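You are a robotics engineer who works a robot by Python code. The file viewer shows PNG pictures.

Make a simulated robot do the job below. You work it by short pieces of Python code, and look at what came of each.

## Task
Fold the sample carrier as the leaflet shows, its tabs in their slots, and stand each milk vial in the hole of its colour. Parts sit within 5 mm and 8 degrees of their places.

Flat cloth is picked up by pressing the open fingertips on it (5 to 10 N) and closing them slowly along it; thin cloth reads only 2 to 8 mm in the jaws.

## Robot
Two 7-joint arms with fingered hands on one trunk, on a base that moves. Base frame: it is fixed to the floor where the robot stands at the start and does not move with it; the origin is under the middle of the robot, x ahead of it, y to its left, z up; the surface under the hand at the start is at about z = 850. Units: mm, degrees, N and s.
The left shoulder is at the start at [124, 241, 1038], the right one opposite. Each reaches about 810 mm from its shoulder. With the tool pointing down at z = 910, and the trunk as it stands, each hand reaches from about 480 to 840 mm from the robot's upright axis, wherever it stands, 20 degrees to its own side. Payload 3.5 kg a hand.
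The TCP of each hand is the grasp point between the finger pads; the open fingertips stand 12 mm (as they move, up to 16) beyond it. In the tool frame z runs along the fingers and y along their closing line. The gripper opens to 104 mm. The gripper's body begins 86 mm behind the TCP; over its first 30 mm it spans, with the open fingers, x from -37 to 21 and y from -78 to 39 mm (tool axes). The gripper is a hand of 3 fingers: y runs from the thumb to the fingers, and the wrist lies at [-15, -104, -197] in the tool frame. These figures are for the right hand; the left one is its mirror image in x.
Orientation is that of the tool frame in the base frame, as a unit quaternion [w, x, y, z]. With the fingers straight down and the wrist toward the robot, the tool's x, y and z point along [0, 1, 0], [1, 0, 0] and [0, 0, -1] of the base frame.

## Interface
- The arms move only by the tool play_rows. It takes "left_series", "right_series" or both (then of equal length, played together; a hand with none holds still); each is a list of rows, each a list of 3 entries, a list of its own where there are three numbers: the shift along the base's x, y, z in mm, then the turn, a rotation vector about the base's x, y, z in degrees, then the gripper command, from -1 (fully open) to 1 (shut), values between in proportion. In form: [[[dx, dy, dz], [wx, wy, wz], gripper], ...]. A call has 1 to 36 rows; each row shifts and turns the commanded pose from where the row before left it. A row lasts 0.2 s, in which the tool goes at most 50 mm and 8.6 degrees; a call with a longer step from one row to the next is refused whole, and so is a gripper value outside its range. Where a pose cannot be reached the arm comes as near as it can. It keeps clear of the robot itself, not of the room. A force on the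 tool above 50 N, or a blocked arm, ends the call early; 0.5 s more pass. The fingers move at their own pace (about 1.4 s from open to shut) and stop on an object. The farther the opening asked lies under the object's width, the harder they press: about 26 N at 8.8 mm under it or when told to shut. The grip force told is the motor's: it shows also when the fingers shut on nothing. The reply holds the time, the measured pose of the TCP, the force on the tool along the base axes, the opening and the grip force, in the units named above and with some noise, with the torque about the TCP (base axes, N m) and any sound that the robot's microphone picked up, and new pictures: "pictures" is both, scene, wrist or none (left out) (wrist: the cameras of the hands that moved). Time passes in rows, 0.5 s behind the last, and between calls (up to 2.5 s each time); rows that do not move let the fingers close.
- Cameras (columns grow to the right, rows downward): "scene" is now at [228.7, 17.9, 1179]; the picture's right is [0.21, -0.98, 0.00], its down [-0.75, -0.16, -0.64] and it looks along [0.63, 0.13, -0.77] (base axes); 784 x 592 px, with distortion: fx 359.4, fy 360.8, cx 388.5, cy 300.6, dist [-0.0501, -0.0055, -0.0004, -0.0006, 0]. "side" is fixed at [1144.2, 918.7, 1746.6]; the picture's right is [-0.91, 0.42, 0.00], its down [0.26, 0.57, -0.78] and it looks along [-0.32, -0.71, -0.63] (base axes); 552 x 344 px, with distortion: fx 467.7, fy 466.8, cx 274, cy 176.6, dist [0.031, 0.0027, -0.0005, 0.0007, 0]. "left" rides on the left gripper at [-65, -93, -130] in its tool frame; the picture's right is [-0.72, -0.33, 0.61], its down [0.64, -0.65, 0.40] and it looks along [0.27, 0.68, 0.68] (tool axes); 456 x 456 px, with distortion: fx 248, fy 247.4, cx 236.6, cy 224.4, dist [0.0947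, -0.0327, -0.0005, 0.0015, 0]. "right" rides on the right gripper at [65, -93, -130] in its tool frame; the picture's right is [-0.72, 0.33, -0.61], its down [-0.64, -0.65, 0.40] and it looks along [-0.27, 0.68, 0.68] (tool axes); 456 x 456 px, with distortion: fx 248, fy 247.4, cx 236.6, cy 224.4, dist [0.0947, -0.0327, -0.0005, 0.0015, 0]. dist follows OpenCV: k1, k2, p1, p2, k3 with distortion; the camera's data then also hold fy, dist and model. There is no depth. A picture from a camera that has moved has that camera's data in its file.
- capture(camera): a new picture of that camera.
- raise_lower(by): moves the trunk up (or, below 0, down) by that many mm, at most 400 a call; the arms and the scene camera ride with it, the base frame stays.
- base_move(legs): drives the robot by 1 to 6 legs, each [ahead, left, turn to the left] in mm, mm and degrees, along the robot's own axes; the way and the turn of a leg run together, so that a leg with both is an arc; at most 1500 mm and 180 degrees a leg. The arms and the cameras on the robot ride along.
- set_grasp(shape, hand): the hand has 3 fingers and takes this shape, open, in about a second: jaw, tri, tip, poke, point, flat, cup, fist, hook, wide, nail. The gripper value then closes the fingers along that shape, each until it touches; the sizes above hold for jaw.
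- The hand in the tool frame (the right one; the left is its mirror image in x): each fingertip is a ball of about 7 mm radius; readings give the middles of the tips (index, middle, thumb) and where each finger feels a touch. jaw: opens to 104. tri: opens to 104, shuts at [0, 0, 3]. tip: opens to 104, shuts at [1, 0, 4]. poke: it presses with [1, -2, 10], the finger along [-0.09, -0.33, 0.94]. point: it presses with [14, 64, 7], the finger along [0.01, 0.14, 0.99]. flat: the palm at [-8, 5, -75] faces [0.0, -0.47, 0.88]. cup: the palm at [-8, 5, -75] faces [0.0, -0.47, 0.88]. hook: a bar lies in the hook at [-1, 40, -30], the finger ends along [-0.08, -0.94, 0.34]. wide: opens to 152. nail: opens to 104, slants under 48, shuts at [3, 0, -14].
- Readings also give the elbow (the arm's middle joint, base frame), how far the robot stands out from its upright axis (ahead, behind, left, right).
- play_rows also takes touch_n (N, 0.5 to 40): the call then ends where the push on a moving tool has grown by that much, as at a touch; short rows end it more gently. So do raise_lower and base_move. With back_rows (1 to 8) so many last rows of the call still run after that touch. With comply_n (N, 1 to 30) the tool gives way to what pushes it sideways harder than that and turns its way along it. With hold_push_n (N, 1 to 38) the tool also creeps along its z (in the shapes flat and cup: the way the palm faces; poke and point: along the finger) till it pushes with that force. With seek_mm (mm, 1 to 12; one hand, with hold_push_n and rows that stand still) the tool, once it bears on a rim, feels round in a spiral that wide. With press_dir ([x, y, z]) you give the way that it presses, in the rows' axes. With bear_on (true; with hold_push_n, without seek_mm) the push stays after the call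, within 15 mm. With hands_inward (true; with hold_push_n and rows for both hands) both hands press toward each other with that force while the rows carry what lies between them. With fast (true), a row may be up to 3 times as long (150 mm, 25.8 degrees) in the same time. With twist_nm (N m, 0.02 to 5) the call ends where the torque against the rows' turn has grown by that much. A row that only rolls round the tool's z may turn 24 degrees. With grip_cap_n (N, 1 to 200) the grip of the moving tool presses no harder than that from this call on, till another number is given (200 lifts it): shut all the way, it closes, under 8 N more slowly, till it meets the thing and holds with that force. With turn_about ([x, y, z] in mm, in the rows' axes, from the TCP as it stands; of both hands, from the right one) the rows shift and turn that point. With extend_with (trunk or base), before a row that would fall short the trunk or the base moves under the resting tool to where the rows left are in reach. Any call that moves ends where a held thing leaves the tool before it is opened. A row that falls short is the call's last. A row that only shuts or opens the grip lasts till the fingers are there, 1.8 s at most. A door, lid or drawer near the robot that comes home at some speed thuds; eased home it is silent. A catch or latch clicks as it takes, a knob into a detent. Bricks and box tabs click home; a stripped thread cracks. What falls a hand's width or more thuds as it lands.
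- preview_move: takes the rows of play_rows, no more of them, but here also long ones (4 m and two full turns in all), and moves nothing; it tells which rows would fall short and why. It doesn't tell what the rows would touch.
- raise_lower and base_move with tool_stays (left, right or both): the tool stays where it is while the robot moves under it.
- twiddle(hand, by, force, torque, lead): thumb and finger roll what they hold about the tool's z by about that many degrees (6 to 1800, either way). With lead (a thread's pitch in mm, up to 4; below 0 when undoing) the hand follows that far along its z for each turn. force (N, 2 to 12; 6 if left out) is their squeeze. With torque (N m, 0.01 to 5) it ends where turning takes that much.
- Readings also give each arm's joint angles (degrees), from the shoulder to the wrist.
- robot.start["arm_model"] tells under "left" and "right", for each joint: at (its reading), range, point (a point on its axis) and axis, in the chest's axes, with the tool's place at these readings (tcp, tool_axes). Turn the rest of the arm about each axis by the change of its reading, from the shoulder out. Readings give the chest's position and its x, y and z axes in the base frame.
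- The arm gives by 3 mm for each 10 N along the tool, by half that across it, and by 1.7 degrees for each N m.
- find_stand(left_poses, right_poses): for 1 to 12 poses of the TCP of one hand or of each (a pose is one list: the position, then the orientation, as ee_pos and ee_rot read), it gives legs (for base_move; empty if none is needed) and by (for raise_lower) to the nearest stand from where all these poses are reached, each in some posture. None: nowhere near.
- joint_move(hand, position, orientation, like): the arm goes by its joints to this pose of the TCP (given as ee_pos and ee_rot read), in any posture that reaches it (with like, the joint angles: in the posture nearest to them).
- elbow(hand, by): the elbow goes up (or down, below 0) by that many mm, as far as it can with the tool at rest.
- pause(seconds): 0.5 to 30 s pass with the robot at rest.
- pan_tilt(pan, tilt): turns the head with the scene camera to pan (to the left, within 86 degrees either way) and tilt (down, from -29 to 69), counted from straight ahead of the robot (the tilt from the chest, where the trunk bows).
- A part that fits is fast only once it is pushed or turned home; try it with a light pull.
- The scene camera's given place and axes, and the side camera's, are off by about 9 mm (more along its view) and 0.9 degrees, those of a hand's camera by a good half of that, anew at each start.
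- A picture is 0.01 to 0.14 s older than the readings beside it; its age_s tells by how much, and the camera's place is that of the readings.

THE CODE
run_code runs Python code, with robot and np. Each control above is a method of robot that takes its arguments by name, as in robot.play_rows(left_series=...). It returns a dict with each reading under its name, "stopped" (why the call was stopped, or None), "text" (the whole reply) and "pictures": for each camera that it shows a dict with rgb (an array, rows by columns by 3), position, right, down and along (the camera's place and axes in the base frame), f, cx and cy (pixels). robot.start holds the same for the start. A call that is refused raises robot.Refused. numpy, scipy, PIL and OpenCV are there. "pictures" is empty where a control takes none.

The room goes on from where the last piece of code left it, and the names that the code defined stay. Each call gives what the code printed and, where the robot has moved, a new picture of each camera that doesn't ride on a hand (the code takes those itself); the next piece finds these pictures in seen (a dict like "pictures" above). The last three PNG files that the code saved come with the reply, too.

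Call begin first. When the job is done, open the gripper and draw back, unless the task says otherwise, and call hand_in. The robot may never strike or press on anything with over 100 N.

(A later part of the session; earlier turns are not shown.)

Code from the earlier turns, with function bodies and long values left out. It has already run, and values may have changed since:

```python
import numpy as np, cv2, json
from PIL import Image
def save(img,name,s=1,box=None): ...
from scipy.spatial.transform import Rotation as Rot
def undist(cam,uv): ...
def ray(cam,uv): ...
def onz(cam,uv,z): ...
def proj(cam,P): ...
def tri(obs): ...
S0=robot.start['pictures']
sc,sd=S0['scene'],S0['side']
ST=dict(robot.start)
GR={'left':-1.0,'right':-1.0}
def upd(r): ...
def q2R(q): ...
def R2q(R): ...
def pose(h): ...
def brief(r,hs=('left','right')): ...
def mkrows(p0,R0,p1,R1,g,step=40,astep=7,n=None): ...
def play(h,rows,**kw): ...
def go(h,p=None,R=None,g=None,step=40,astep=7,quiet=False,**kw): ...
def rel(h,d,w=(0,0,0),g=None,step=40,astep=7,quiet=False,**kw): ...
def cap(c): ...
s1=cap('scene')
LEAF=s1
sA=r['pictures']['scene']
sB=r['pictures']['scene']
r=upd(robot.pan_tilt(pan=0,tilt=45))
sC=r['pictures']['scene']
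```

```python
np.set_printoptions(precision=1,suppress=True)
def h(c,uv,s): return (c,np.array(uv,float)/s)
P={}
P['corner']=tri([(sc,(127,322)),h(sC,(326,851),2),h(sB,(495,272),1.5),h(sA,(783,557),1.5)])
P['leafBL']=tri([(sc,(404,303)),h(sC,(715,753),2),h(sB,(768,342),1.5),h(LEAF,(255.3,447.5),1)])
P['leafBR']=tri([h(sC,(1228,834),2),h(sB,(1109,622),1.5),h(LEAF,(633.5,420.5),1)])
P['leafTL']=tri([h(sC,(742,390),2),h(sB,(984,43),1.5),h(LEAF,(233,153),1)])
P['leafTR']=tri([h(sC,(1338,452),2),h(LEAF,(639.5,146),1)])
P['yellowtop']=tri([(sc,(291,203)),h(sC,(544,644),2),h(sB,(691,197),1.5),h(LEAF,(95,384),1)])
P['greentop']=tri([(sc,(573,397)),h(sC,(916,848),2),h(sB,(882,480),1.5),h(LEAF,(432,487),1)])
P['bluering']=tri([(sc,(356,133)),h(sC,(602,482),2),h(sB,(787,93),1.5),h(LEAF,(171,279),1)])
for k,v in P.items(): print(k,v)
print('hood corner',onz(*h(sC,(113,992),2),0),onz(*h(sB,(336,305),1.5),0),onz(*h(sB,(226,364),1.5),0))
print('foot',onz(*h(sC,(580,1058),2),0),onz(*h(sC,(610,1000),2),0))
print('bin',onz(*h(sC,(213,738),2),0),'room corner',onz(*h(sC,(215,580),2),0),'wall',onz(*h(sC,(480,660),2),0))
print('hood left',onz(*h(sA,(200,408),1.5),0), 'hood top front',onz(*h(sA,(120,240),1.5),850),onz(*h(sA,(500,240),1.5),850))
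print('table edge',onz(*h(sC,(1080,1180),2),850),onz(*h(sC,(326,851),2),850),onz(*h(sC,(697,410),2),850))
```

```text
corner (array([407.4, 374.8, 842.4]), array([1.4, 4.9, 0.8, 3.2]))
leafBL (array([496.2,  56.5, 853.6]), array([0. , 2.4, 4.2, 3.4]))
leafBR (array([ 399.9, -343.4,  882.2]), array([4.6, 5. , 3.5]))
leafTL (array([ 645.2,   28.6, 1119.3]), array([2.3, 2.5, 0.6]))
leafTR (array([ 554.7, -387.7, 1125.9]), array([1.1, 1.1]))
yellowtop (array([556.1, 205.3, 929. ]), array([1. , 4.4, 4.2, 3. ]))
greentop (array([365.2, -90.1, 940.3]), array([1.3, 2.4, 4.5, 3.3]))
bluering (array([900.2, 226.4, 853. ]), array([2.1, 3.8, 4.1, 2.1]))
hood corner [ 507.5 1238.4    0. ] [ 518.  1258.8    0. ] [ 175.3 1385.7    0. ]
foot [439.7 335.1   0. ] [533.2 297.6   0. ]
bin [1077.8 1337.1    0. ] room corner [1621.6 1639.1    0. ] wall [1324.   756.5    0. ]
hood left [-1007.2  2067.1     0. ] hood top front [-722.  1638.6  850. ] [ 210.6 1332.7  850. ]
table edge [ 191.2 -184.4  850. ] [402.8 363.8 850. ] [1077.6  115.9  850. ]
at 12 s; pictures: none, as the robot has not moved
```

```python
import time
from scipy.optimize import least_squares
AM=robot.start['arm_model']
def rodr(a,t):
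    a=np.asarray(a,float);a=a/np.linalg.norm(a);K=np.array([[0,-a[2],a[1]],[a[2],0,-a[0]],[-a[1],a[0],0]])
    return np.eye(3)+np.sin(t)*K+(1-np.cos(t))*K@K
def fk_chest(hd,q):
    m=AM[hd];R=np.eye(3);t=np.zeros(3);pts=[]
    for i in range(7):
        p=np.array(m['point'][i]);pts.append(R@p+t)
        Ri=rodr(m['axis'][i],np.radians(q[i]-m['at'][i]))
        t=R@(p-Ri@p)+t;R=R@Ri
    return R@np.array(m['tcp'])+t,R@np.array(m['tool_axes']).T,pts
def chest(): return np.array(ST['chest position'],float),np.array(ST['chest axes'],float).T
def fk(hd,q,ch=None):
    c,C=ch or chest();p,R,pts=fk_chest(hd,q)
    return c+C@p,C@R,[c+C@x for x in pts]
for hd in('left','right'):
    for S in (robot.start,ST):
        c=np.array(S['chest position']);C=np.array(S['chest axes'])
        p,R,pts=fk_chest(hd,S[hd+'_joint angles'])
        print(hd,S[hd+'_ee_pos'],c+C.T@p,c+C@p,S[hd+'_elbow'],c+C@pts[3])
```

```text
left [513.0, 246.3, 1096.3] [ 512.9  246.3 1095.9] [ 414.6  246.3 1314.6] [338.6, 445.8, 1096.8] [ 268.1  448.2 1218. ]
left [512.7, 246.5, 1295.7] [ 512.5  246.2 1297.3] [ 492.3  246.2 1390.8] [304.6, 409.2, 1279.2] [ 291.2  410.1 1334.4]
right [388.5, -128.9, 1042.3] [ 389.2 -128.1 1042.2] [ 341.9 -128.1 1201. ] [364.5, -396.7, 1147.4] [ 261.6 -395.1 1271.4]
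right [341.8, -304.3, 1372.2] [ 341.6 -305.6 1373.2] [ 309.8 -305.6 1431.2] [169.3, -496.0, 1358.7] [ 142.9 -494.8 1385.2]
at 12 s; pictures: none, as the robot has not moved
```

```python
def ik(hd,p,R,q0,ch,margin=3,w0=0.02):
    rng=np.array(AM[hd]['range'],float);lo=rng[:,0]+margin;hi=rng[:,1]-margin
    q0=np.clip(q0,lo+1e-3,hi-1e-3)
    def f(q):
        pp,RR,_=fk(hd,q,ch)
        return np.r_[pp-p,Rot.from_matrix(RR@R.T).as_rotvec(degrees=True)*3,w0*(q-q0)]
    s=least_squares(f,q0,bounds=(lo,hi),max_nfev=40)
    e=s.fun
    return s.x,np.linalg.norm(e[:3]),np.linalg.norm(e[3:6])/3
def ikms(hd,p,R,ch,n=8,seed=0):
    rs=np.random.RandomState(seed);rng=np.array(AM[hd]['range'],float);out=[]
    for i in range(n):
        q0=rng[:,0]+rs.rand(7)*(rng[:,1]-rng[:,0])
        q,e,a=ik(hd,p,R,q0,ch,w0=0.005)
        if e<2 and a<1: out.append(q)
    return out
def Rx(a):return Rot.from_euler('x',a,degrees=True).as_matrix()
def Ry(a):return Rot.from_euler('y',a,degrees=True).as_matrix()
def Rz(a):return Rot.from_euler('z',a,degrees=True).as_matrix()
def frame(z,y):
    z=np.array(z,float);z/=np.linalg.norm(z);y=np.array(y,float);y-=z*(y@z);y/=np.linalg.norm(y)
    return np.array([np.cross(y,z),y,z]).T
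def chest_at(z):
    a=np.interp(z,[1044,1243.5,1345],[17,5.8,0]);x=np.interp(z,[1044,1243.5,1345],[105.5,36.3,0])
    return np.array([x,0,z]),Ry(a)
t0=time.time()
for zc in(1100,1243):
  ch=chest_at(zc)
  for X in(560,680):
    print('chest',zc,'X',X)
    for ang,pos in [(0,(200,855)),(90,(70,985)),(135,(53,980)),(180,(45,960)),(210,(45,945)),(240,(20,915)),(270,(10,880))]:
        R=Rx(ang)@frame([1,0,0],[0,0,-1])
        o=ikms('left',np.array([X,pos[0],pos[1]]),R,ch,n=6)
        print('  ',ang,len(o),[np.round(q).astype(int).tolist() for q in o[:3]])
print(time.time()-t0)
```

```text
chest 1100 X 560
   0 3 [[13, -19, -2, 130, -13, -76, 169], [35, 37, -43, 130, 1, -83, -126], [35, 37, -43, 130, 1, -83, -126]]
   90 3 [[131, -20, -139, 106, -114, 112, 68], [50, 0, -64, 106, -66, -112, 149], [34, -11, -49, 106, -82, -92, 143]]
   135 2 [[60, 10, -84, 102, -72, -110, 125], [19, -13, -39, 102, -114, -59, 128]]
   180 3 [[10, -12, -26, 106, 26, 28, -49], [67, 23, -98, 106, -76, -95, 98], [17, 0, -37, 106, 55, 38, -71]]
   210 4 [[9, -5, -22, 112, -13, 12, -29], [78, 30, -109, 112, -71, -85, 80], [8, -9, -19, 112, 147, -13, 169]]
   240 5 [[17, 10, -34, 115, -34, -6, -22], [58, 34, -84, 115, -68, -50, 44], [18, 11, -35, 115, 136, 7, 169]]
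   270 5 [[7, -19, -13, 118, -142, 40, 37], [73, 34, -98, 118, -42, -52, 11], [38, 28, -58, 118, 151, 32, 152]]
chest 1100 X 680
   0 3 [[83, 41, -88, 103, -161, 64, 80], [53, 31, -47, 103, 10, -71, -130], [67, 38, -67, 103, 15, -68, -114]]
   90 3 [[70, 0, -69, 79, -41, -106, 169], [50, -14, -39, 79, -73, -84, 155], [50, -15, -39, 79, -73, -83, 154]]
   135 2 [[72, 5, -84, 75, -56, -100, 143], [45, -9, -41, 75, -98, -67, 136]]
   180 3 [[32, -14, -18, 80, 25, 31, -41], [61, 15, -74, 80, -83, -70, 112], [32, -15, -16, 80, 21, 31, -38]]
   210 4 [[31, -8, -16, 86, -14, 17, -23], [70, 25, -88, 86, -78, -61, 94], [30, -11, -12, 86, 151, -18, 169]]
   240 5 [[36, 6, -30, 89, -26, 2, -23], [67, 26, -80, 89, -74, -38, 64], [36, 5, -30, 89, 142, -3, 169]]
   270 6 [[32, -9, -14, 92, -136, 30, 45], [76, 27, -90, 92, -45, -32, 22], [57, 23, -64, 92, 149, 20, 169]]
chest 1243 X 560
   0 2 [[27, 32, -53, 99, -10, -56, -115], [24, 30, -49, 99, -11, -56, -119]]
   90 1 [[16, -20, -30, 76, 81, 70, -6]]
   135 2 [[48, 1, -92, 63, -64, -107, 158], [16, -19, -25, 63, 45, 67, -15]]
   180 3 [[15, -9, -25, 63, 21, 57, -31], [48, 10, -98, 63, -82, -93, 127], [21, -1, -42, 63, 43, 63, -42]]
   210 4 [[14, 1, -28, 72, 13, 43, -45], [54, 18, -106, 72, -84, -82, 105], [10, -11, -10, 72, 161, -44, 154]]
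   240 5 [[13, 3, -29, 76, -6, 27, -53], [59, 19, -113, 76, -79, -68, 80], [10, -5, -18, 76, 149, -29, 144]]
   270 5 [[30, 19, -62, 81, -98, -19, 40], [59, 22, -108, 81, -69, -49, 46], [13, 3, -29, 81, 123, -10, 153]]
chest 1243 X 680
   0 2 [[43, 20, -52, 68, -1, -42, -124], [44, 20, -54, 68, -1, -42, -123]]
   90 3 [[51, -20, -39, 30, -78, -75, -166], [60, -15, -78, 30, -38, -84, -160], [51, -20, -39, 30, 101, 75, 14]]
   135 0 []
   180 0 []
   210 5 [[49, -12, -14, 11, -1, 65, -33], [55, -7, -96, 11, -96, -71, 141], [49, -14, 11, 11, 153, -66, 150]]
   240 5 [[40, -12, -5, 31, -34, 45, -39], [60, 2, -108, 31, -91, -57, 111], [41, -9, -12, 31, 155, -44, 138]]
   270 5 [[49, 5, -68, 41, -134, -25, 92], [64, 5, -112, 41, -84, -40, 82], [39, -5, -26, 41, 146, -23, 132]]
26.633589267730713
at 12 s; pictures: none, as the robot has not moved
```

```python
U=np.array([0.935,-0.355,0]);U/=np.linalg.norm(U);V=np.array([-U[1],U[0],0])
def uv(p): return np.array([np.dot(p,U),np.dot(p,V),p[2]])
RD=np.array([[0,1,0],[1,0,0],[0,0,-1]],float).T
r=upd(robot.raise_lower(by=-80)); brief(r)
r=go('left',[540,230,1090],RD); L1=cap('left')
r=go('left',[610,250,1060],RD); L2=cap('left')
r=go('left',[556,205,1020],RD); L3=cap('left')
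save(L1,'a.png',2);save(L2,'b.png',2);save(L3,'c.png',2)
print(r['text'])
```

```text
t=14 stop=None
  left p=[ 509.9  246.7 1217.2] F=[-0.6  0.5 -0.8] w=103.8 gf=0.1
  right p=[ 340.2 -304.6 1293.7] F=[ 1.   0.5 -0.9] w=103.5 gf=0.0
t=15 stop=None
  left p=[ 542.9  228.7 1088.3] F=[-0.2 -0.5  0.9] w=103.8 gf=0.1
t=16 stop=None
  left p=[ 608.1  251.1 1061.7] F=[ 0.3  0.2 -0.3] w=103.8 gf=0.1
t=17 stop=None
  left p=[ 556.7  202.8 1020.4] F=[-0.1  1.2  0.3] w=103.8 gf=0.1
t: 16.7
left_ee_pos: [556.7, 202.8, 1020.4]
left_ee_rot: [0.001, 0.707, 0.707, 0.003]
left_force: [-0.1, 1.2, 0.3]
left_wrist_torque: [0.01, 0.03, -0.01]
left_gripper_width: 103.8
left_finger_force: 0.1
left_shape: jaw
left_fingertips: [[-6.4, 57.5, 3.2], [10.6, 58.5, 3.8], [-0.2, -58.7, 1.3]]
left_joint angles: [87.7, 46.1, -65.1, 110.5, 55.6, -89.0, 57.2]
left_elbow: [303.8, 442.2, 1131.0]
right_ee_pos: [340.9, -306.0, 1292.4]
right_ee_rot: [-0.001, 0.706, 0.708, 0.002]
right_force: [0.4, -0.4, 0.5]
right_wrist_torque: [0.01, 0.0, 0.0]
right_gripper_width: 103.5
right_finger_force: 0.0
right_shape: jaw
right_fingertips: [[6.3, 58.2, 3.1], [-10.9, 59.4, 4.7], [0.0, -59.1, 2.1]]
right_joint angles: [147.5, 64.6, -70.6, 112.2, 107.0, -114.9, 52.3]
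right_elbow: [172.2, -499.9, 1285.2]
left joints allow a turn about the tool's z of: [140.0, -140.0]
trunk travel left (down, up): [-258.0, 496.0]
robot x, y, heading: [-1.0, -4.8, 0.2]
stands out: [633.0, 240.0, 512.0, 572.0]
chest position: [58.6, 1.1, 1166.8]
chest axes: [[0.987, 0.0, -0.1609], [0.0, 1.0, 0.0001], [0.1609, -0.0001, 0.987]]
head pan, tilt: [0.0, 45.1]
at 17 s; pictures: scene, side, a.png, b.png, c.png
```

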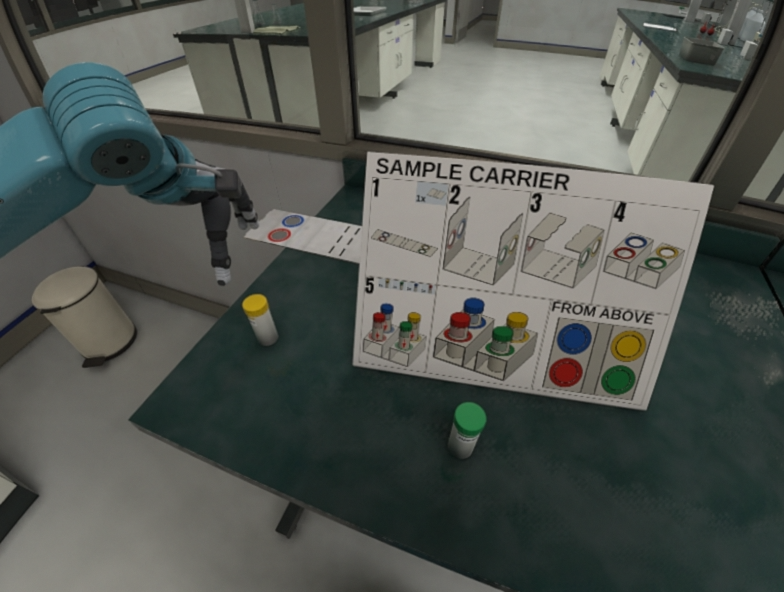

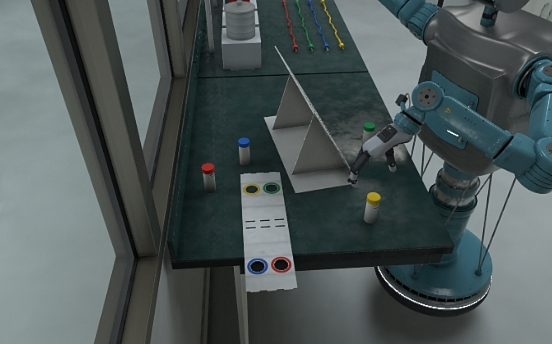

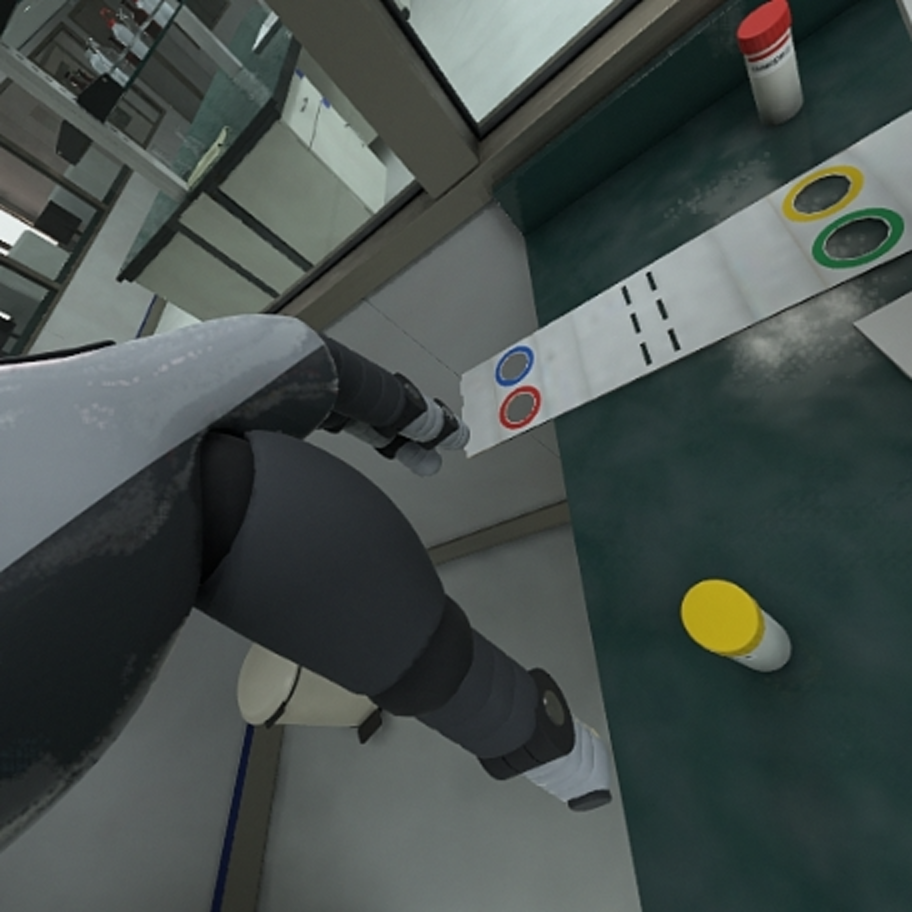

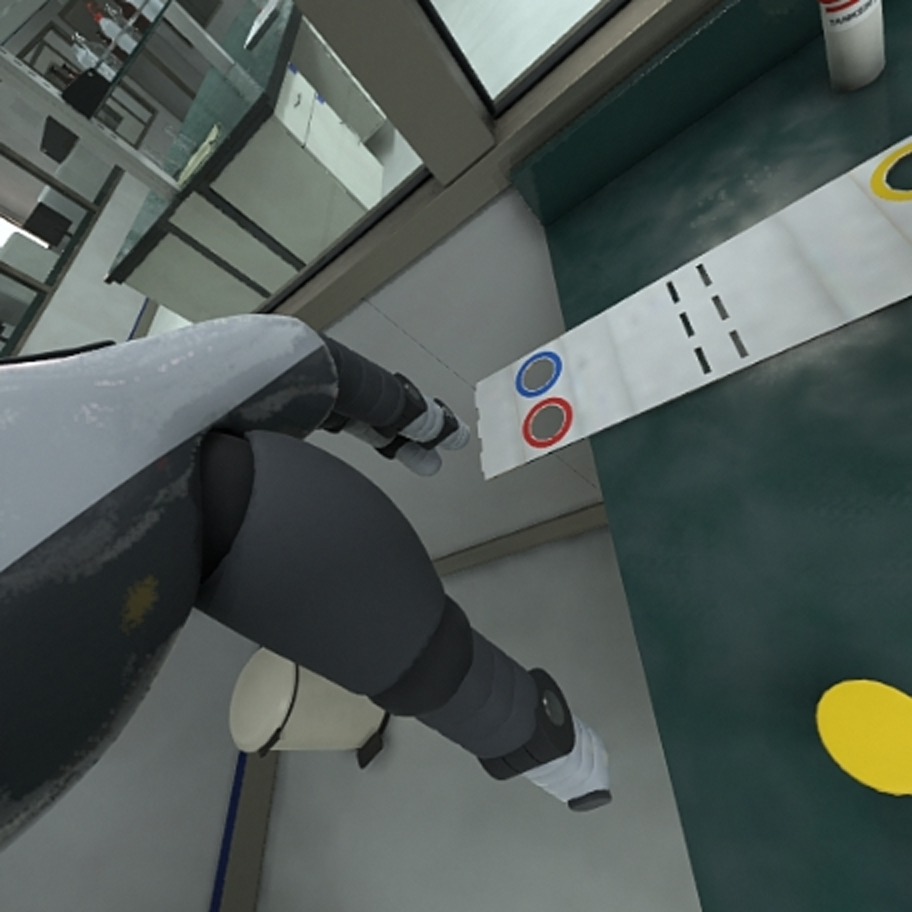

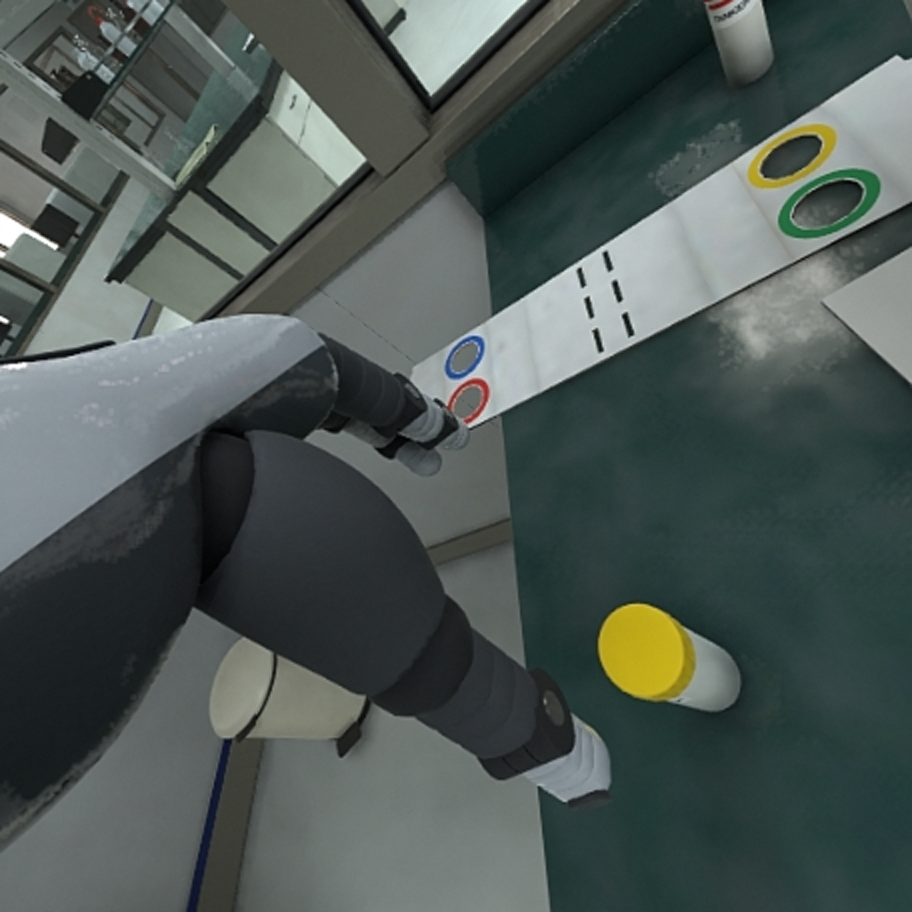

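```python
L0=robot.start['pictures']['left']
def ortho(cam,o,ex,ey,rx,ry,s=2.0,grid=50):
    # image columns along ex, rows along -ey
    xs=np.arange(rx[0],rx[1],1/s);ys=np.arange(ry[1],ry[0],-1/s)
    X,Y=np.meshgrid(xs,ys)
    Pw=np.array(o,float)+X[...,None]*np.array(ex,float)+Y[...,None]*np.array(ey,float)
    q=(Pw-cam['position'])@np.array([cam['right'],cam['down'],cam['along']]).T
    z=np.maximum(q[...,2],1e-3);x=q[...,0]/z;y=q[...,1]/z;r2=x*x+y*y;k1,k2,p1,p2,k3=cam['dist']
    f=1+k1*r2+k2*r2*r2
    mx=(x*f+2*p1*x*y+p2*(r2+2*x*x))*cam['f']+cam['cx'];my=(y*f+p1*(r2+2*y*y)+2*p2*x*y)*cam['fy']+cam['cy']
    mx[r2>2.6]=-10
    im=cv2.remap(np.asarray(cam['rgb']),mx.astype(np.float32),my.astype(np.float32),cv2.INTER_CUBIC)
    if grid:
        ov=im.copy()
        for gx in range(int(np.ceil(rx[0]/grid))*grid,int(rx[1]),grid):
            c=int(round((gx-rx[0])*s));cv2.line(ov,(c,0),(c,im.shape[0]),(255,0,255),1);cv2.putText(im,str(gx),(c+2,12),0,0.4,(255,255,0),1);cv2.putText(ov,str(gx),(c+2,12),0,0.4,(255,255,0),1)
        for gy in range(int(np.ceil(ry[0]/grid))*grid,int(ry[1]),grid):
            c=int(round((ry[1]-gy)*s));cv2.line(ov,(0,c),(im.shape[1],c),(255,0,255),1);cv2.putText(im,str(gy),(2,c-2),0,0.4,(255,255,0),1);cv2.putText(ov,str(gy),(2,c-2),0,0.4,(255,255,0),1)
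        im=cv2.addWeighted(im,0.7,ov,0.3,0)
    return im
print('yellow',tri([h(L0,(716,552),2),h(L1,(720,617),2),h(L3,(642,651),2)]))
for L,px in((L1,(720,617)),(L3,(642,651))): print(onz(*h(L,px,2),932))
print('blue ring',tri([h(L0,(520,346),2),h(L1,(515,366),2),h(L2,(539,374),2),h(L3,(465,356),2)]))
print('slot',tri([h(L0,(676,324),2),h(L1,(677,349),2),h(L2,(743,356),2),h(L3,(631,335),2)]))
ims=[ortho(L,[0,0,851],-V,U,(-640,-120),(620,820),s=2.5) for L in (L1,L2,L3)]
Image.fromarray(np.vstack(ims)).save('a.png')
```

```text
yellow (array([529.4, 197.7, 931.7]), array([1. , 1.4, 0.7]))
[530.4 198.7 932. ]
[528.5 197.5 932. ]
blue ring (array([881. , 221.5, 843.9]), array([0.7, 0.5, 0.9, 0.9]))
slot (array([750.8,  98.7, 842.6]), array([0.2, 1.4, 1. , 0.6]))
at 17 s; pictures: a.png
```

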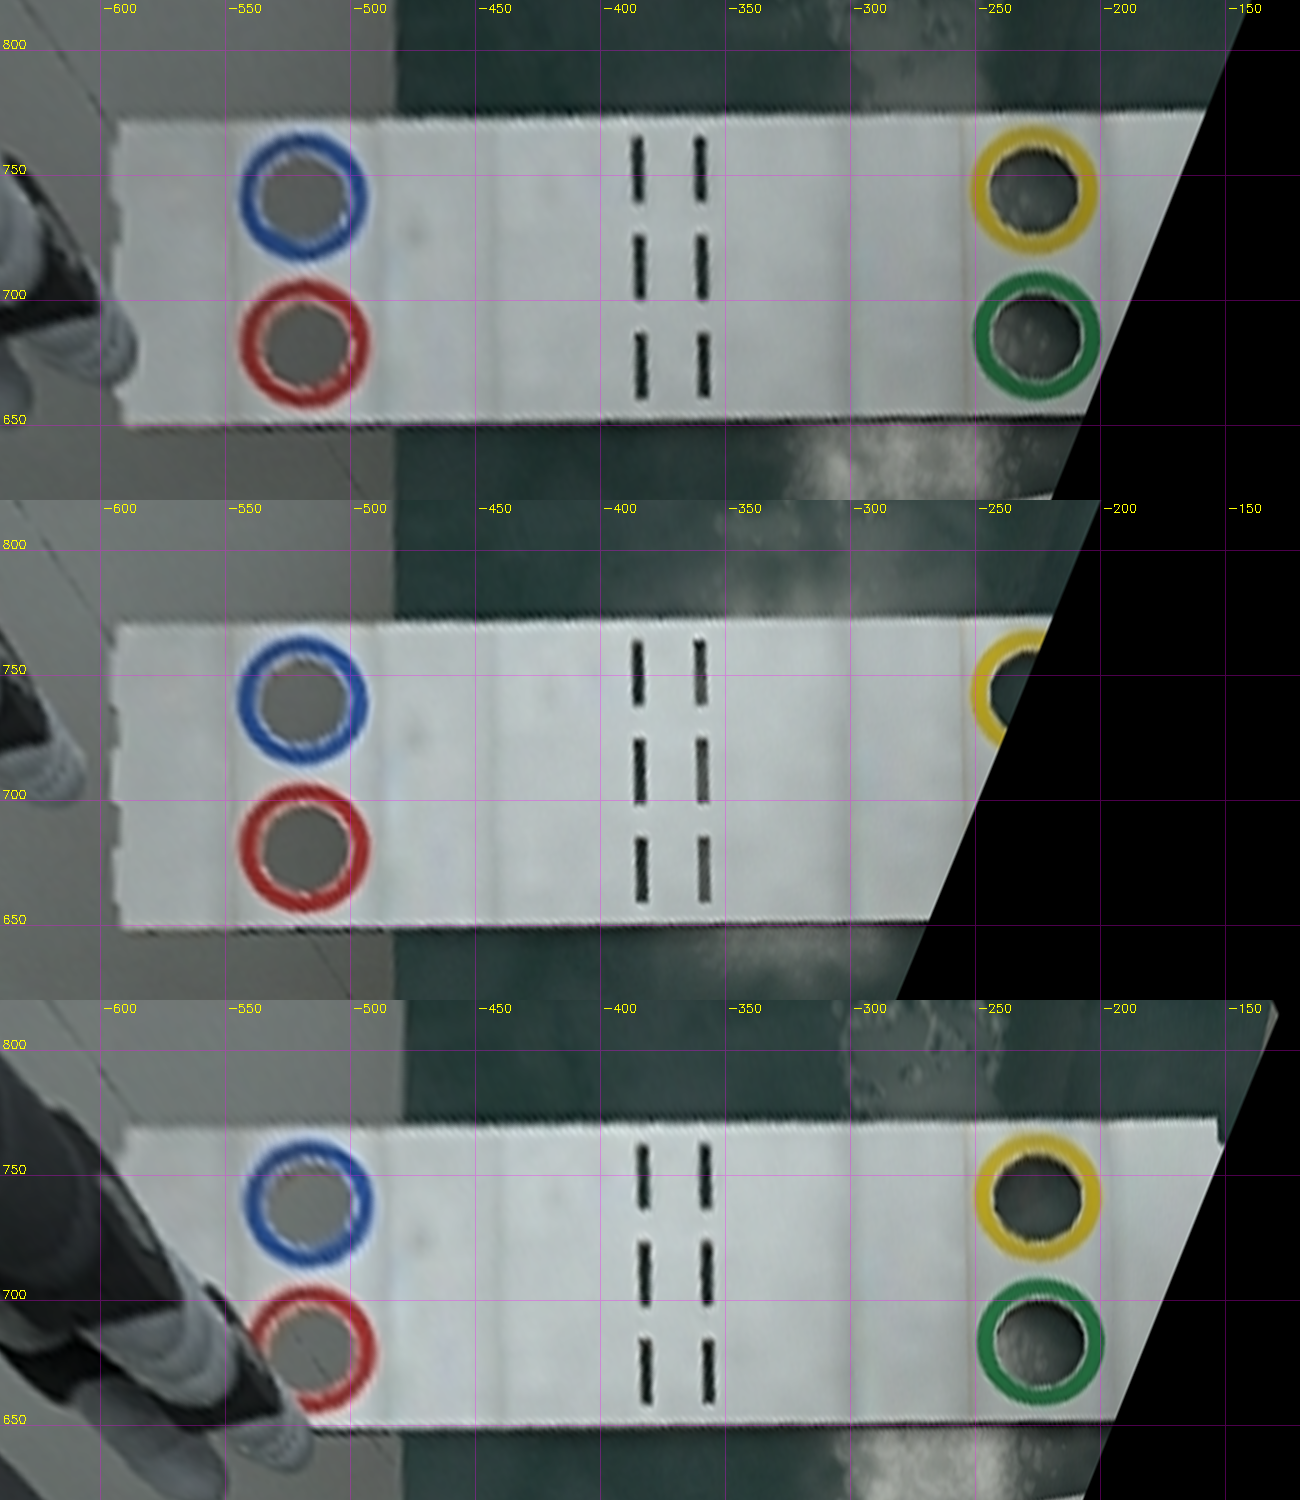

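```python
CMD={}
def sync(hd): CMD[hd]=pose(hd)
def play(hd,rows,**kw):
    r=None
    for i in range(0,len(rows),36):
        part=rows[i:i+36]
        r=upd(robot.play_rows(**{hd+'_series':part},**kw))
        p,R=CMD[hd]
        for row in part:
            p=p+np.array(row[0]);R=Rot.from_rotvec(row[1],degrees=True).as_matrix()@R
        CMD[hd]=(p,R)
        bad=r['stopped'] or 'out of reach' in r['text']
        if bad or any(k in kw for k in('hold_push_n','comply_n','turn_about')): sync(hd)
        if bad: break
    return r
def extra(r):
    keys=[k for k in r if k not in('text','pictures','stopped')]
    return [l for l in r['text'].split('\n') if not any(l.startswith(k+':') for k in robot.start) and 'allow a turn' not in l]
def brief(r,hs=('left','right')):
    s='t=%.0f stop=%s'%(r.get('t',0),r.get('stopped'))
    for hd in hs:
        s+='\n  %s p=%s F=%s w=%.1f gf=%.1f q=%s'%(hd,np.array(r[hd+'_ee_pos']),np.array(r[hd+'_force']),r[hd+'_gripper_width'],r[hd+'_finger_force'],np.round(r[hd+'_joint angles']).astype(int).tolist())
    for l in extra(r): s+='\n  # '+l
    print(s)
def go(hd,p=None,R=None,g=None,step=40,astep=7,quiet=False,settle=0,**kw):
    p0,R0=CMD[hd]
    if p is None:p=p0
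    if R is None:R=R0
    if g is not None: GR[hd]=g
    r=play(hd,mkrows(p0,R0,p,R,GR[hd],step,astep)+[[[0,0,0],[0,0,0],GR[hd]]]*settle,**kw)
    if not quiet: brief(r,(hd,))
    return r
def rel(hd,d,w=(0,0,0),**kw):
    p0,R0=CMD[hd]
    return go(hd,p0+np.array(d,float),Rot.from_rotvec(w,degrees=True).as_matrix()@R0,**kw)
def grip(hd,g,n=1,quiet=False,**kw):
    GR[hd]=g;r=play(hd,[[[0,0,0],[0,0,0],g]]*n,**kw)
    if not quiet: brief(r,(hd,))
    return r
r=upd(robot.pause(seconds=1));brief(r);sync('left');sync('right')
r=go('left',[460,275,1000],RD,g=1,settle=4,grip_cap_n=8)
print(r['left_fingertips'])
r=go('left',[460,275,885],RD,settle=2)
r=go('left',[460,275,845],RD,step=2,touch_n=3)
print(r['left_fingertips'])
r=upd(robot.pause(seconds=0.5));brief(r,('left',))
save(cap('left'),'a.png',2)
```

```text
t=18 stop=None
  left p=[ 557.1  203.  1020.7] F=[ 0.2 -0.9  0.4] w=103.8 gf=0.1 q=[88, 46, -65, 110, 56, -89, 57]
  right p=[ 341.  -305.9 1292.4] F=[ 0.6  0.4 -0.6] w=103.5 gf=0.0 q=[148, 65, -71, 112, 107, -115, 52]
  # left_mean force: [0.05, -0.44, -0.06]
  # right_mean force: [-0.08, -0.17, -0.2]
t=20 stop=None
  left p=[460.2 276.4 998.6] F=[ 0.  -0.8  1.2] w=47.3 gf=0.2 q=[81, 71, -62, 133, 61, -83, 60]
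  # left_mean force: [-0.39, 0.16, 0.27]
  # right_mean force: [-0.01, -0.28, 0.23]
[[-6.1, 28.8, 3.5], [10.6, 30.1, 3.8], [0.2, -31.9, 2.9]]
t=21 stop=None
  left p=[460.3 277.7 884.1] F=[ 0.7  0.4 -0.2] w=0.0 gf=0.1 q=[67, 70, -73, 131, 40, -70, 67]
  # left_mean force: [0.18, 0.06, -0.09]
  # right_mean force: [-0.01, 0.25, 0.16]
t=25 stop=stopped in row 14 (left hand): the force on the tool changed by as much as was asked; the commanded pose now lies on the row's line, as far along as the tool got
  left p=[461.4 275.4 861.5] F=[0.7 0.4 0.7] w=0.0 gf=8.4 q=[64, 69, -74, 129, 36, -68, 68]
  # stopped in row 14 (left hand): the force on the tool changed by as much as was asked; the commanded pose now lies on the row's line, as far along as the tool got
[[-5.9, 2.8, 4.7], [11.5, 1.4, 2.7], [1.0, -5.5, 1.2]]
t=25 stop=None
  left p=[460.3 276.8 862. ] F=[ 0.6  0.3 -0.5] w=0.0 gf=7.8 q=[64, 70, -74, 129, 36, -68, 68]
  # left_mean force: [-0.03, -0.18, 0.02]
  # right_mean force: [-0.06, -0.24, 0.07]
at 25 s; pictures: scene, side, a.png
```

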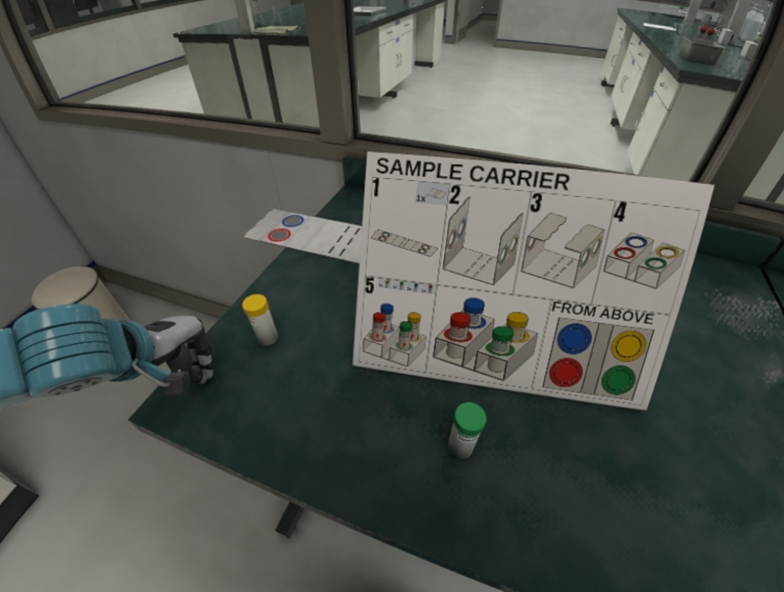

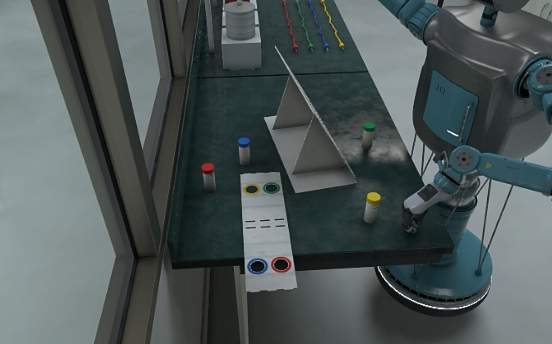

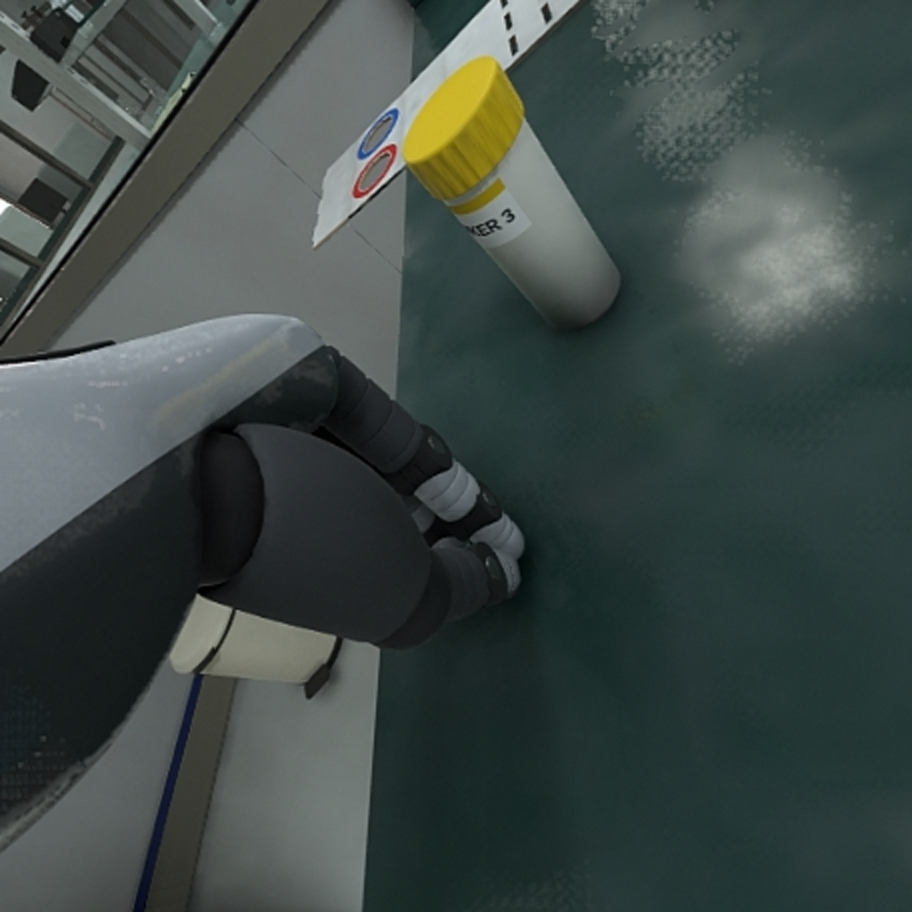

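```python
L4=cap('left')
print(tri([h(L0,(716,552),2),h(L1,(720,617),2),h(L3,(642,651),2),h(L4,(450,111),2)]))
def draw_cyl(cam,im,c,rad,z,s,col=(255,0,0)):
    t=np.linspace(0,2*np.pi,40);Pp=np.c_[c[0]+rad*np.cos(t),c[1]+rad*np.sin(t),np.full(40,z)]
    px=(proj(cam,Pp)+0.5)*s-0.5
    cv2.polylines(im,[np.round(px).astype(np.int32)],True,col,1)
def big(cam,s): return cv2.resize(np.asarray(cam['rgb']),None,fx=s,fy=s,interpolation=cv2.INTER_CUBIC)
c=tri([h(L0,(716,552),2),h(L1,(720,617),2),h(L3,(642,651),2),h(L4,(450,111),2)])[0]
im=big(L4,4)
draw_cyl(L4,im,c,17,c[2],4);draw_cyl(L4,im,c,17,c[2]-14,4);draw_cyl(L4,im,c,15,c[2]-85,4)
Image.fromarray(im[50:750,700:1400]).save('a.png')
r=go('left',[460,275,990],RD)
r=grip('left',-0.4,n=1)
r=go('left',[530,198,990],RD,settle=2)
L5=cap('left');save(L5,'b.png',2)
```

```text
(array([527.6, 196.4, 937.1]), array([0.6, 2.1, 0.6, 1.5]))
t=26 stop=None
  left p=[460.1 275.9 989.5] F=[0.  0.  0.5] w=0.0 gf=8.0 q=[79, 71, -62, 133, 59, -83, 60]
t=27 stop=None
  left p=[460.2 276.  989.2] F=[ 0.2  0.  -0.8] w=71.4 gf=0.0 q=[79, 71, -62, 133, 59, -83, 60]
  # left_mean force: [0.0, -0.08, -0.2]
  # right_mean force: [0.19, -0.3, -0.01]
t=29 stop=None
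  left p=[527.6 198.2 990. ] F=[ 0.4  0.4 -0.8] w=71.6 gf=0.1 q=[84, 49, -67, 118, 53, -89, 63]
  # left_mean force: [0.19, -0.36, 0.29]
  # right_mean force: [-0.17, -0.1, -0.23]
at 29 s; pictures: scene, side, a.png, b.png
```

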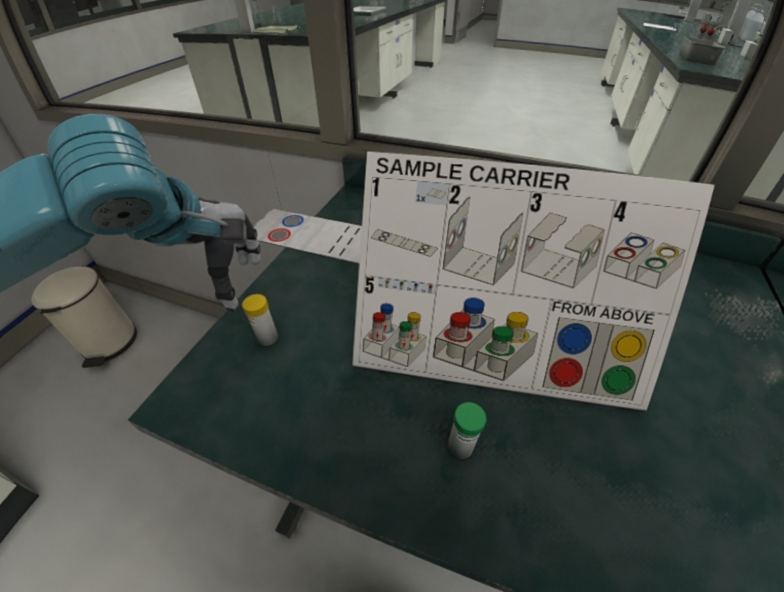

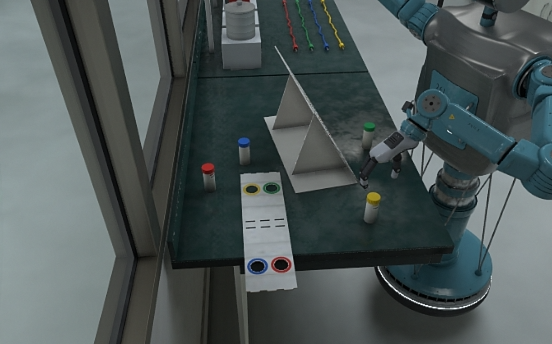

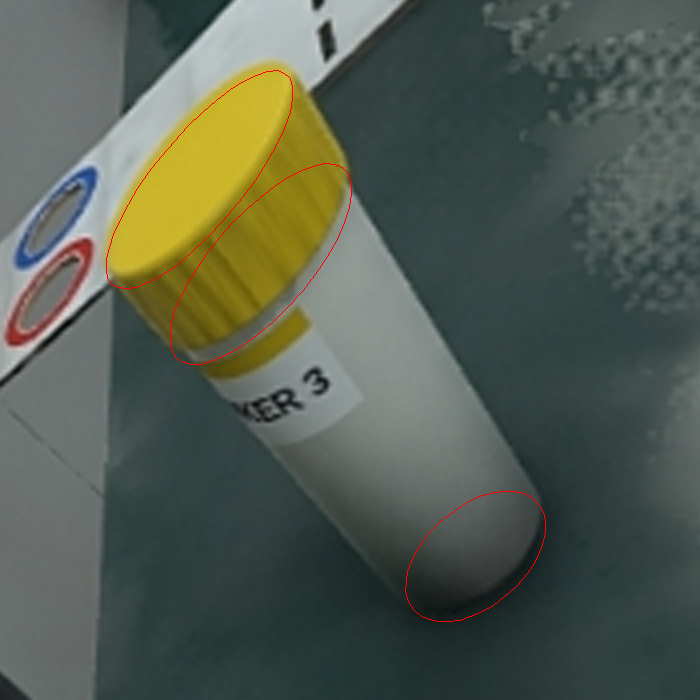

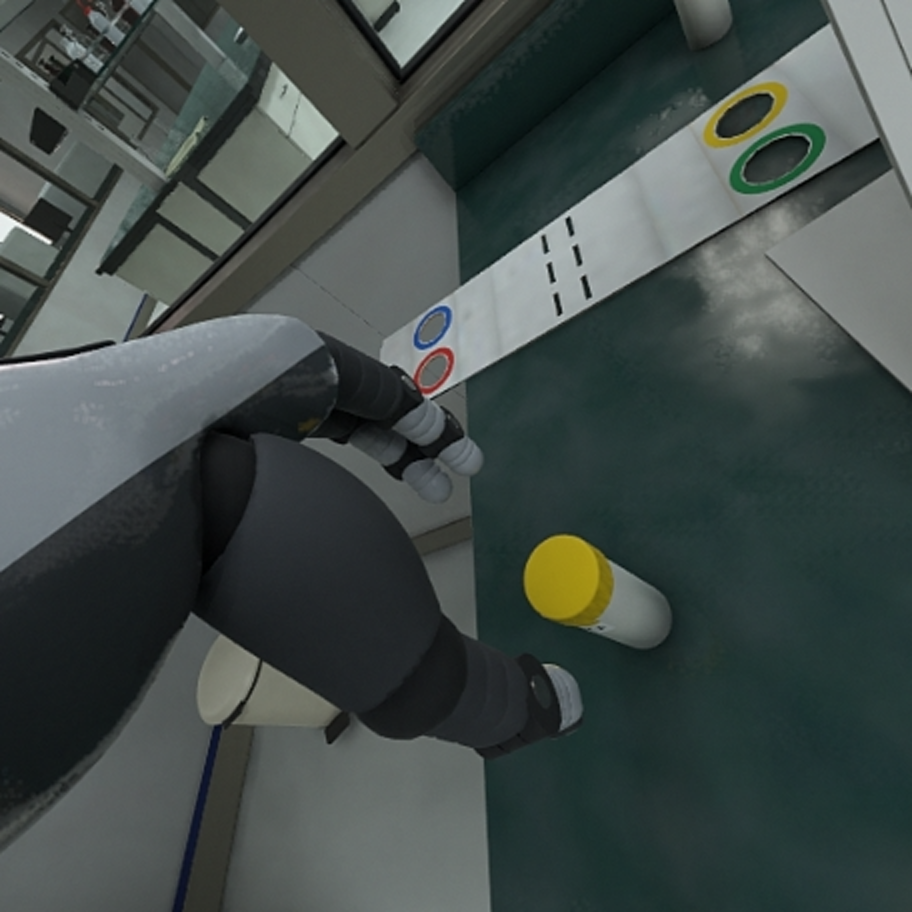

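```python
print(onz(*h(L5,(562,579),2),938))
r=go('left',[529,196,931],RD,step=15,settle=2)
L6=cap('left');save(L6,'a.png',2)
r=grip('left',1,n=1,grip_cap_n=12)
r=grip('left',1,n=2); print(r['left_fingertips'])
r=rel('left',[0,0,40],step=10,settle=3); print(r['left_fingertips'])
L7=cap('left');save(L7,'b.png',2)
```

```text
[528.  197.7 938. ]
t=30 stop=None
  left p=[527.9 196.7 931.3] F=[ 0.  1. -1.] w=71.6 gf=0.1 q=[77, 49, -70, 118, 45, -83, 65]
  # left_mean force: [0.34, 0.03, -0.03]
  # right_mean force: [0.04, -0.02, -1.03]
t=33 stop=None
  left p=[528.2 196.7 931.6] F=[-0.4 -0.2  0.8] w=0.1 gf=11.5 q=[77, 49, -70, 118, 45, -83, 65]
  # left_mean force: [0.12, 0.17, 0.14]
  # right_mean force: [-0.12, 0.03, -0.02]
t=34 stop=None
  left p=[528.2 196.8 931.6] F=[-0.4  0.2 -0.4] w=0.1 gf=12.2 q=[77, 49, -70, 118, 45, -83, 65]
  # left_mean force: [-0.39, 0.03, -0.07]
  # right_mean force: [-0.11, 0.02, -0.31]
[[-6.9, 3.7, 3.5], [10.7, 1.2, 3.2], [-0.8, -4.1, 2.8]]
t=35 stop=None
  left p=[527.4 197.6 970.5] F=[-0.2  0.1  0.2] w=0.1 gf=12.0 q=[82, 49, -68, 118, 50, -87, 64]
  # left_mean force: [-0.02, 0.15, 0.33]
  # right_mean force: [-0.06, 0.27, -0.13]
[[-6.9, 3.7, 3.5], [10.7, 1.2, 3.2], [-0.8, -4.1, 2.8]]
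at 35 s; pictures: scene, side, a.png, b.png
```

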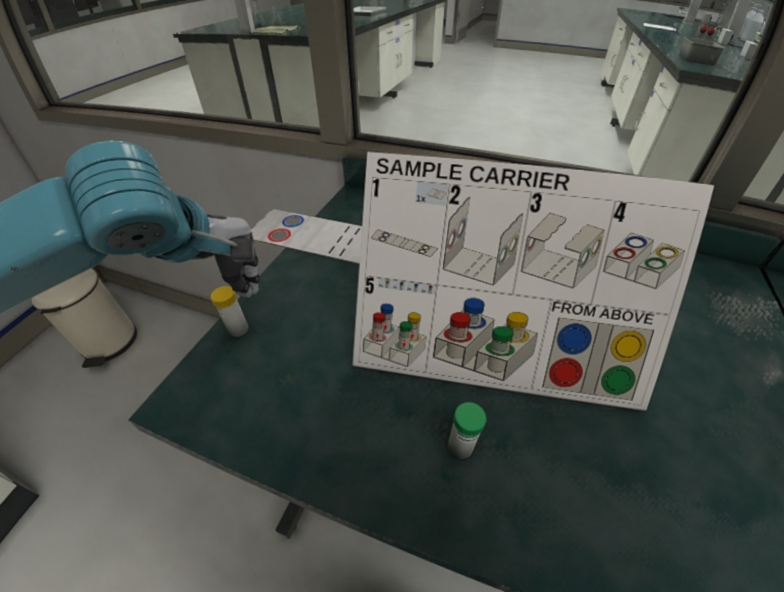

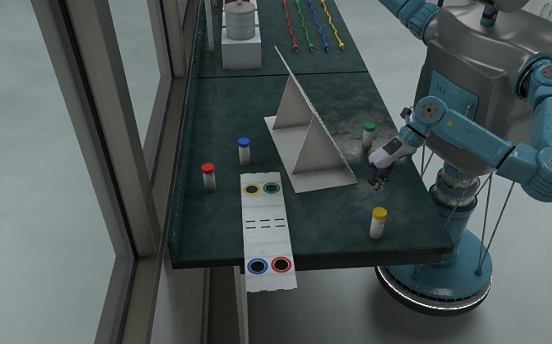

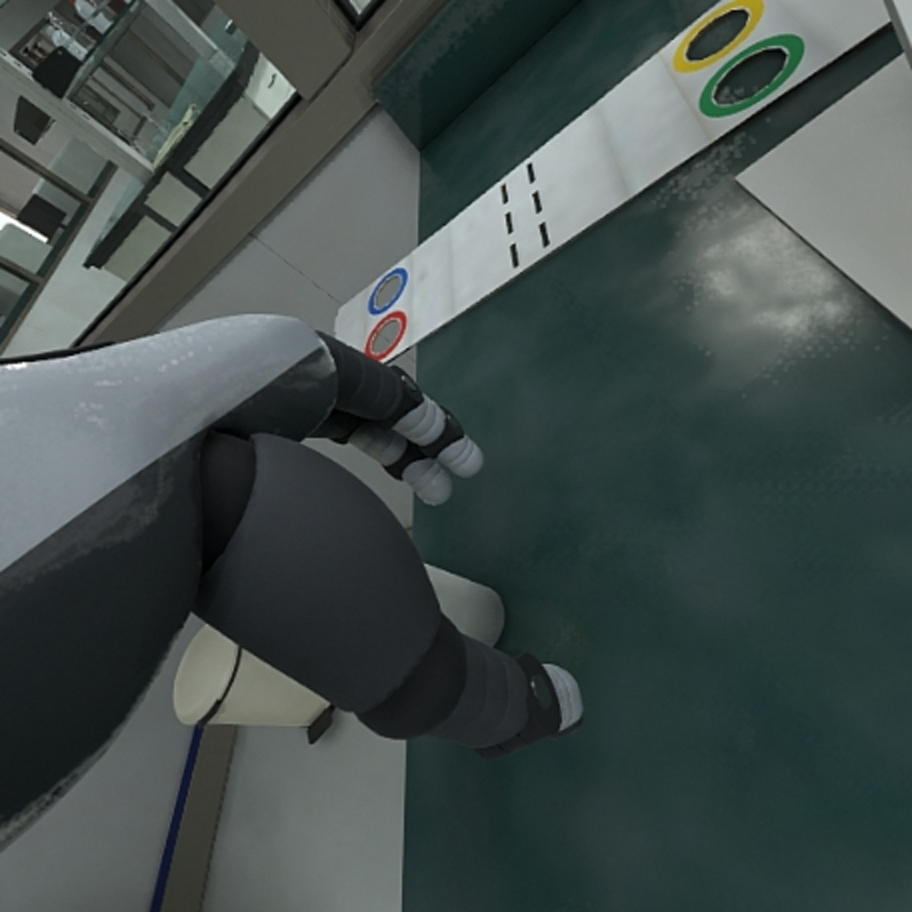

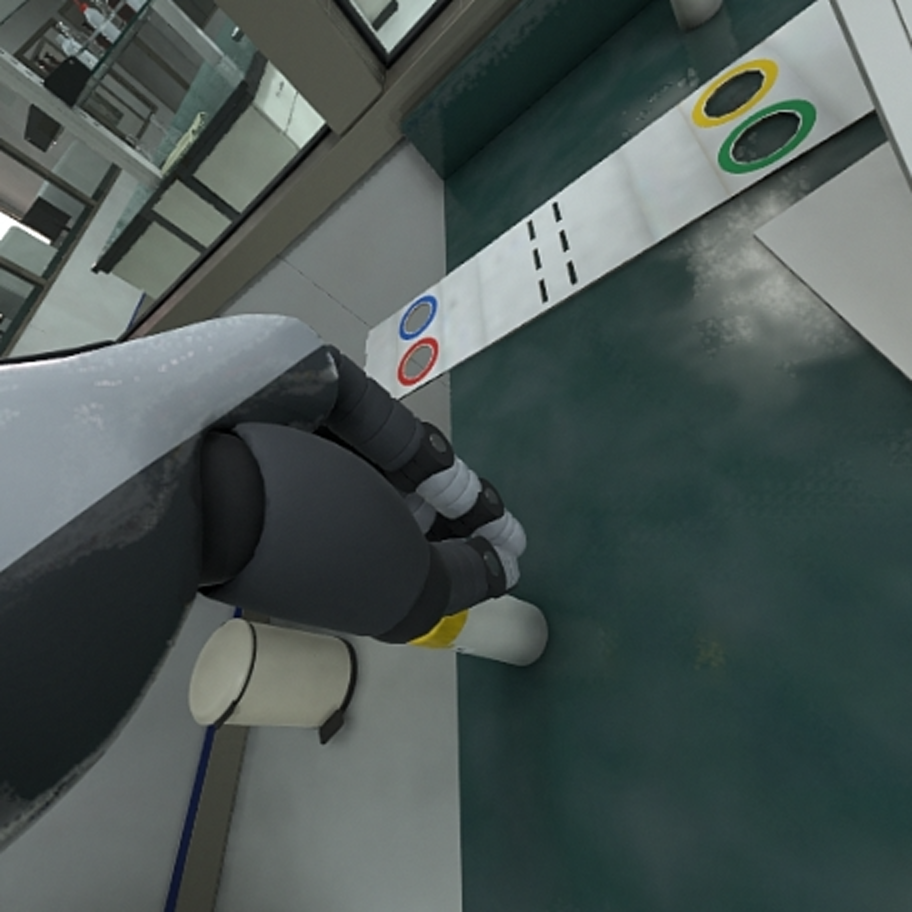

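```python
r=go('left',[528,197,1010],RD,settle=1)
r=grip('left',-0.5)
L8=cap('left');save(L8,'a.png',2)
s8=cap('scene')
im=[ortho(L,[0,0,853],-V,U,(-640,-120),(620,820),s=2) for L in (L5,L6,L8)]
Image.fromarray(np.vstack(im)).save('b.png')
print(onz(s8,(223,294),938))
```

```text
t=36 stop=None
  left p=[ 526.1  197.8 1010.1] F=[0.  0.5 0.2] w=0.1 gf=12.4 q=[86, 48, -65, 118, 55, -91, 62]
t=37 stop=None
  left p=[ 526.   198.  1010.2] F=[-0.1  0.2  1.1] w=75.9 gf=0.2 q=[86, 48, -65, 118, 55, -91, 62]
  # left_mean force: [0.11, -0.01, -0.15]
  # right_mean force: [0.01, 0.04, 0.09]
[564.3 251.6 938. ]
at 37 s; pictures: scene, side, a.png, b.png
```

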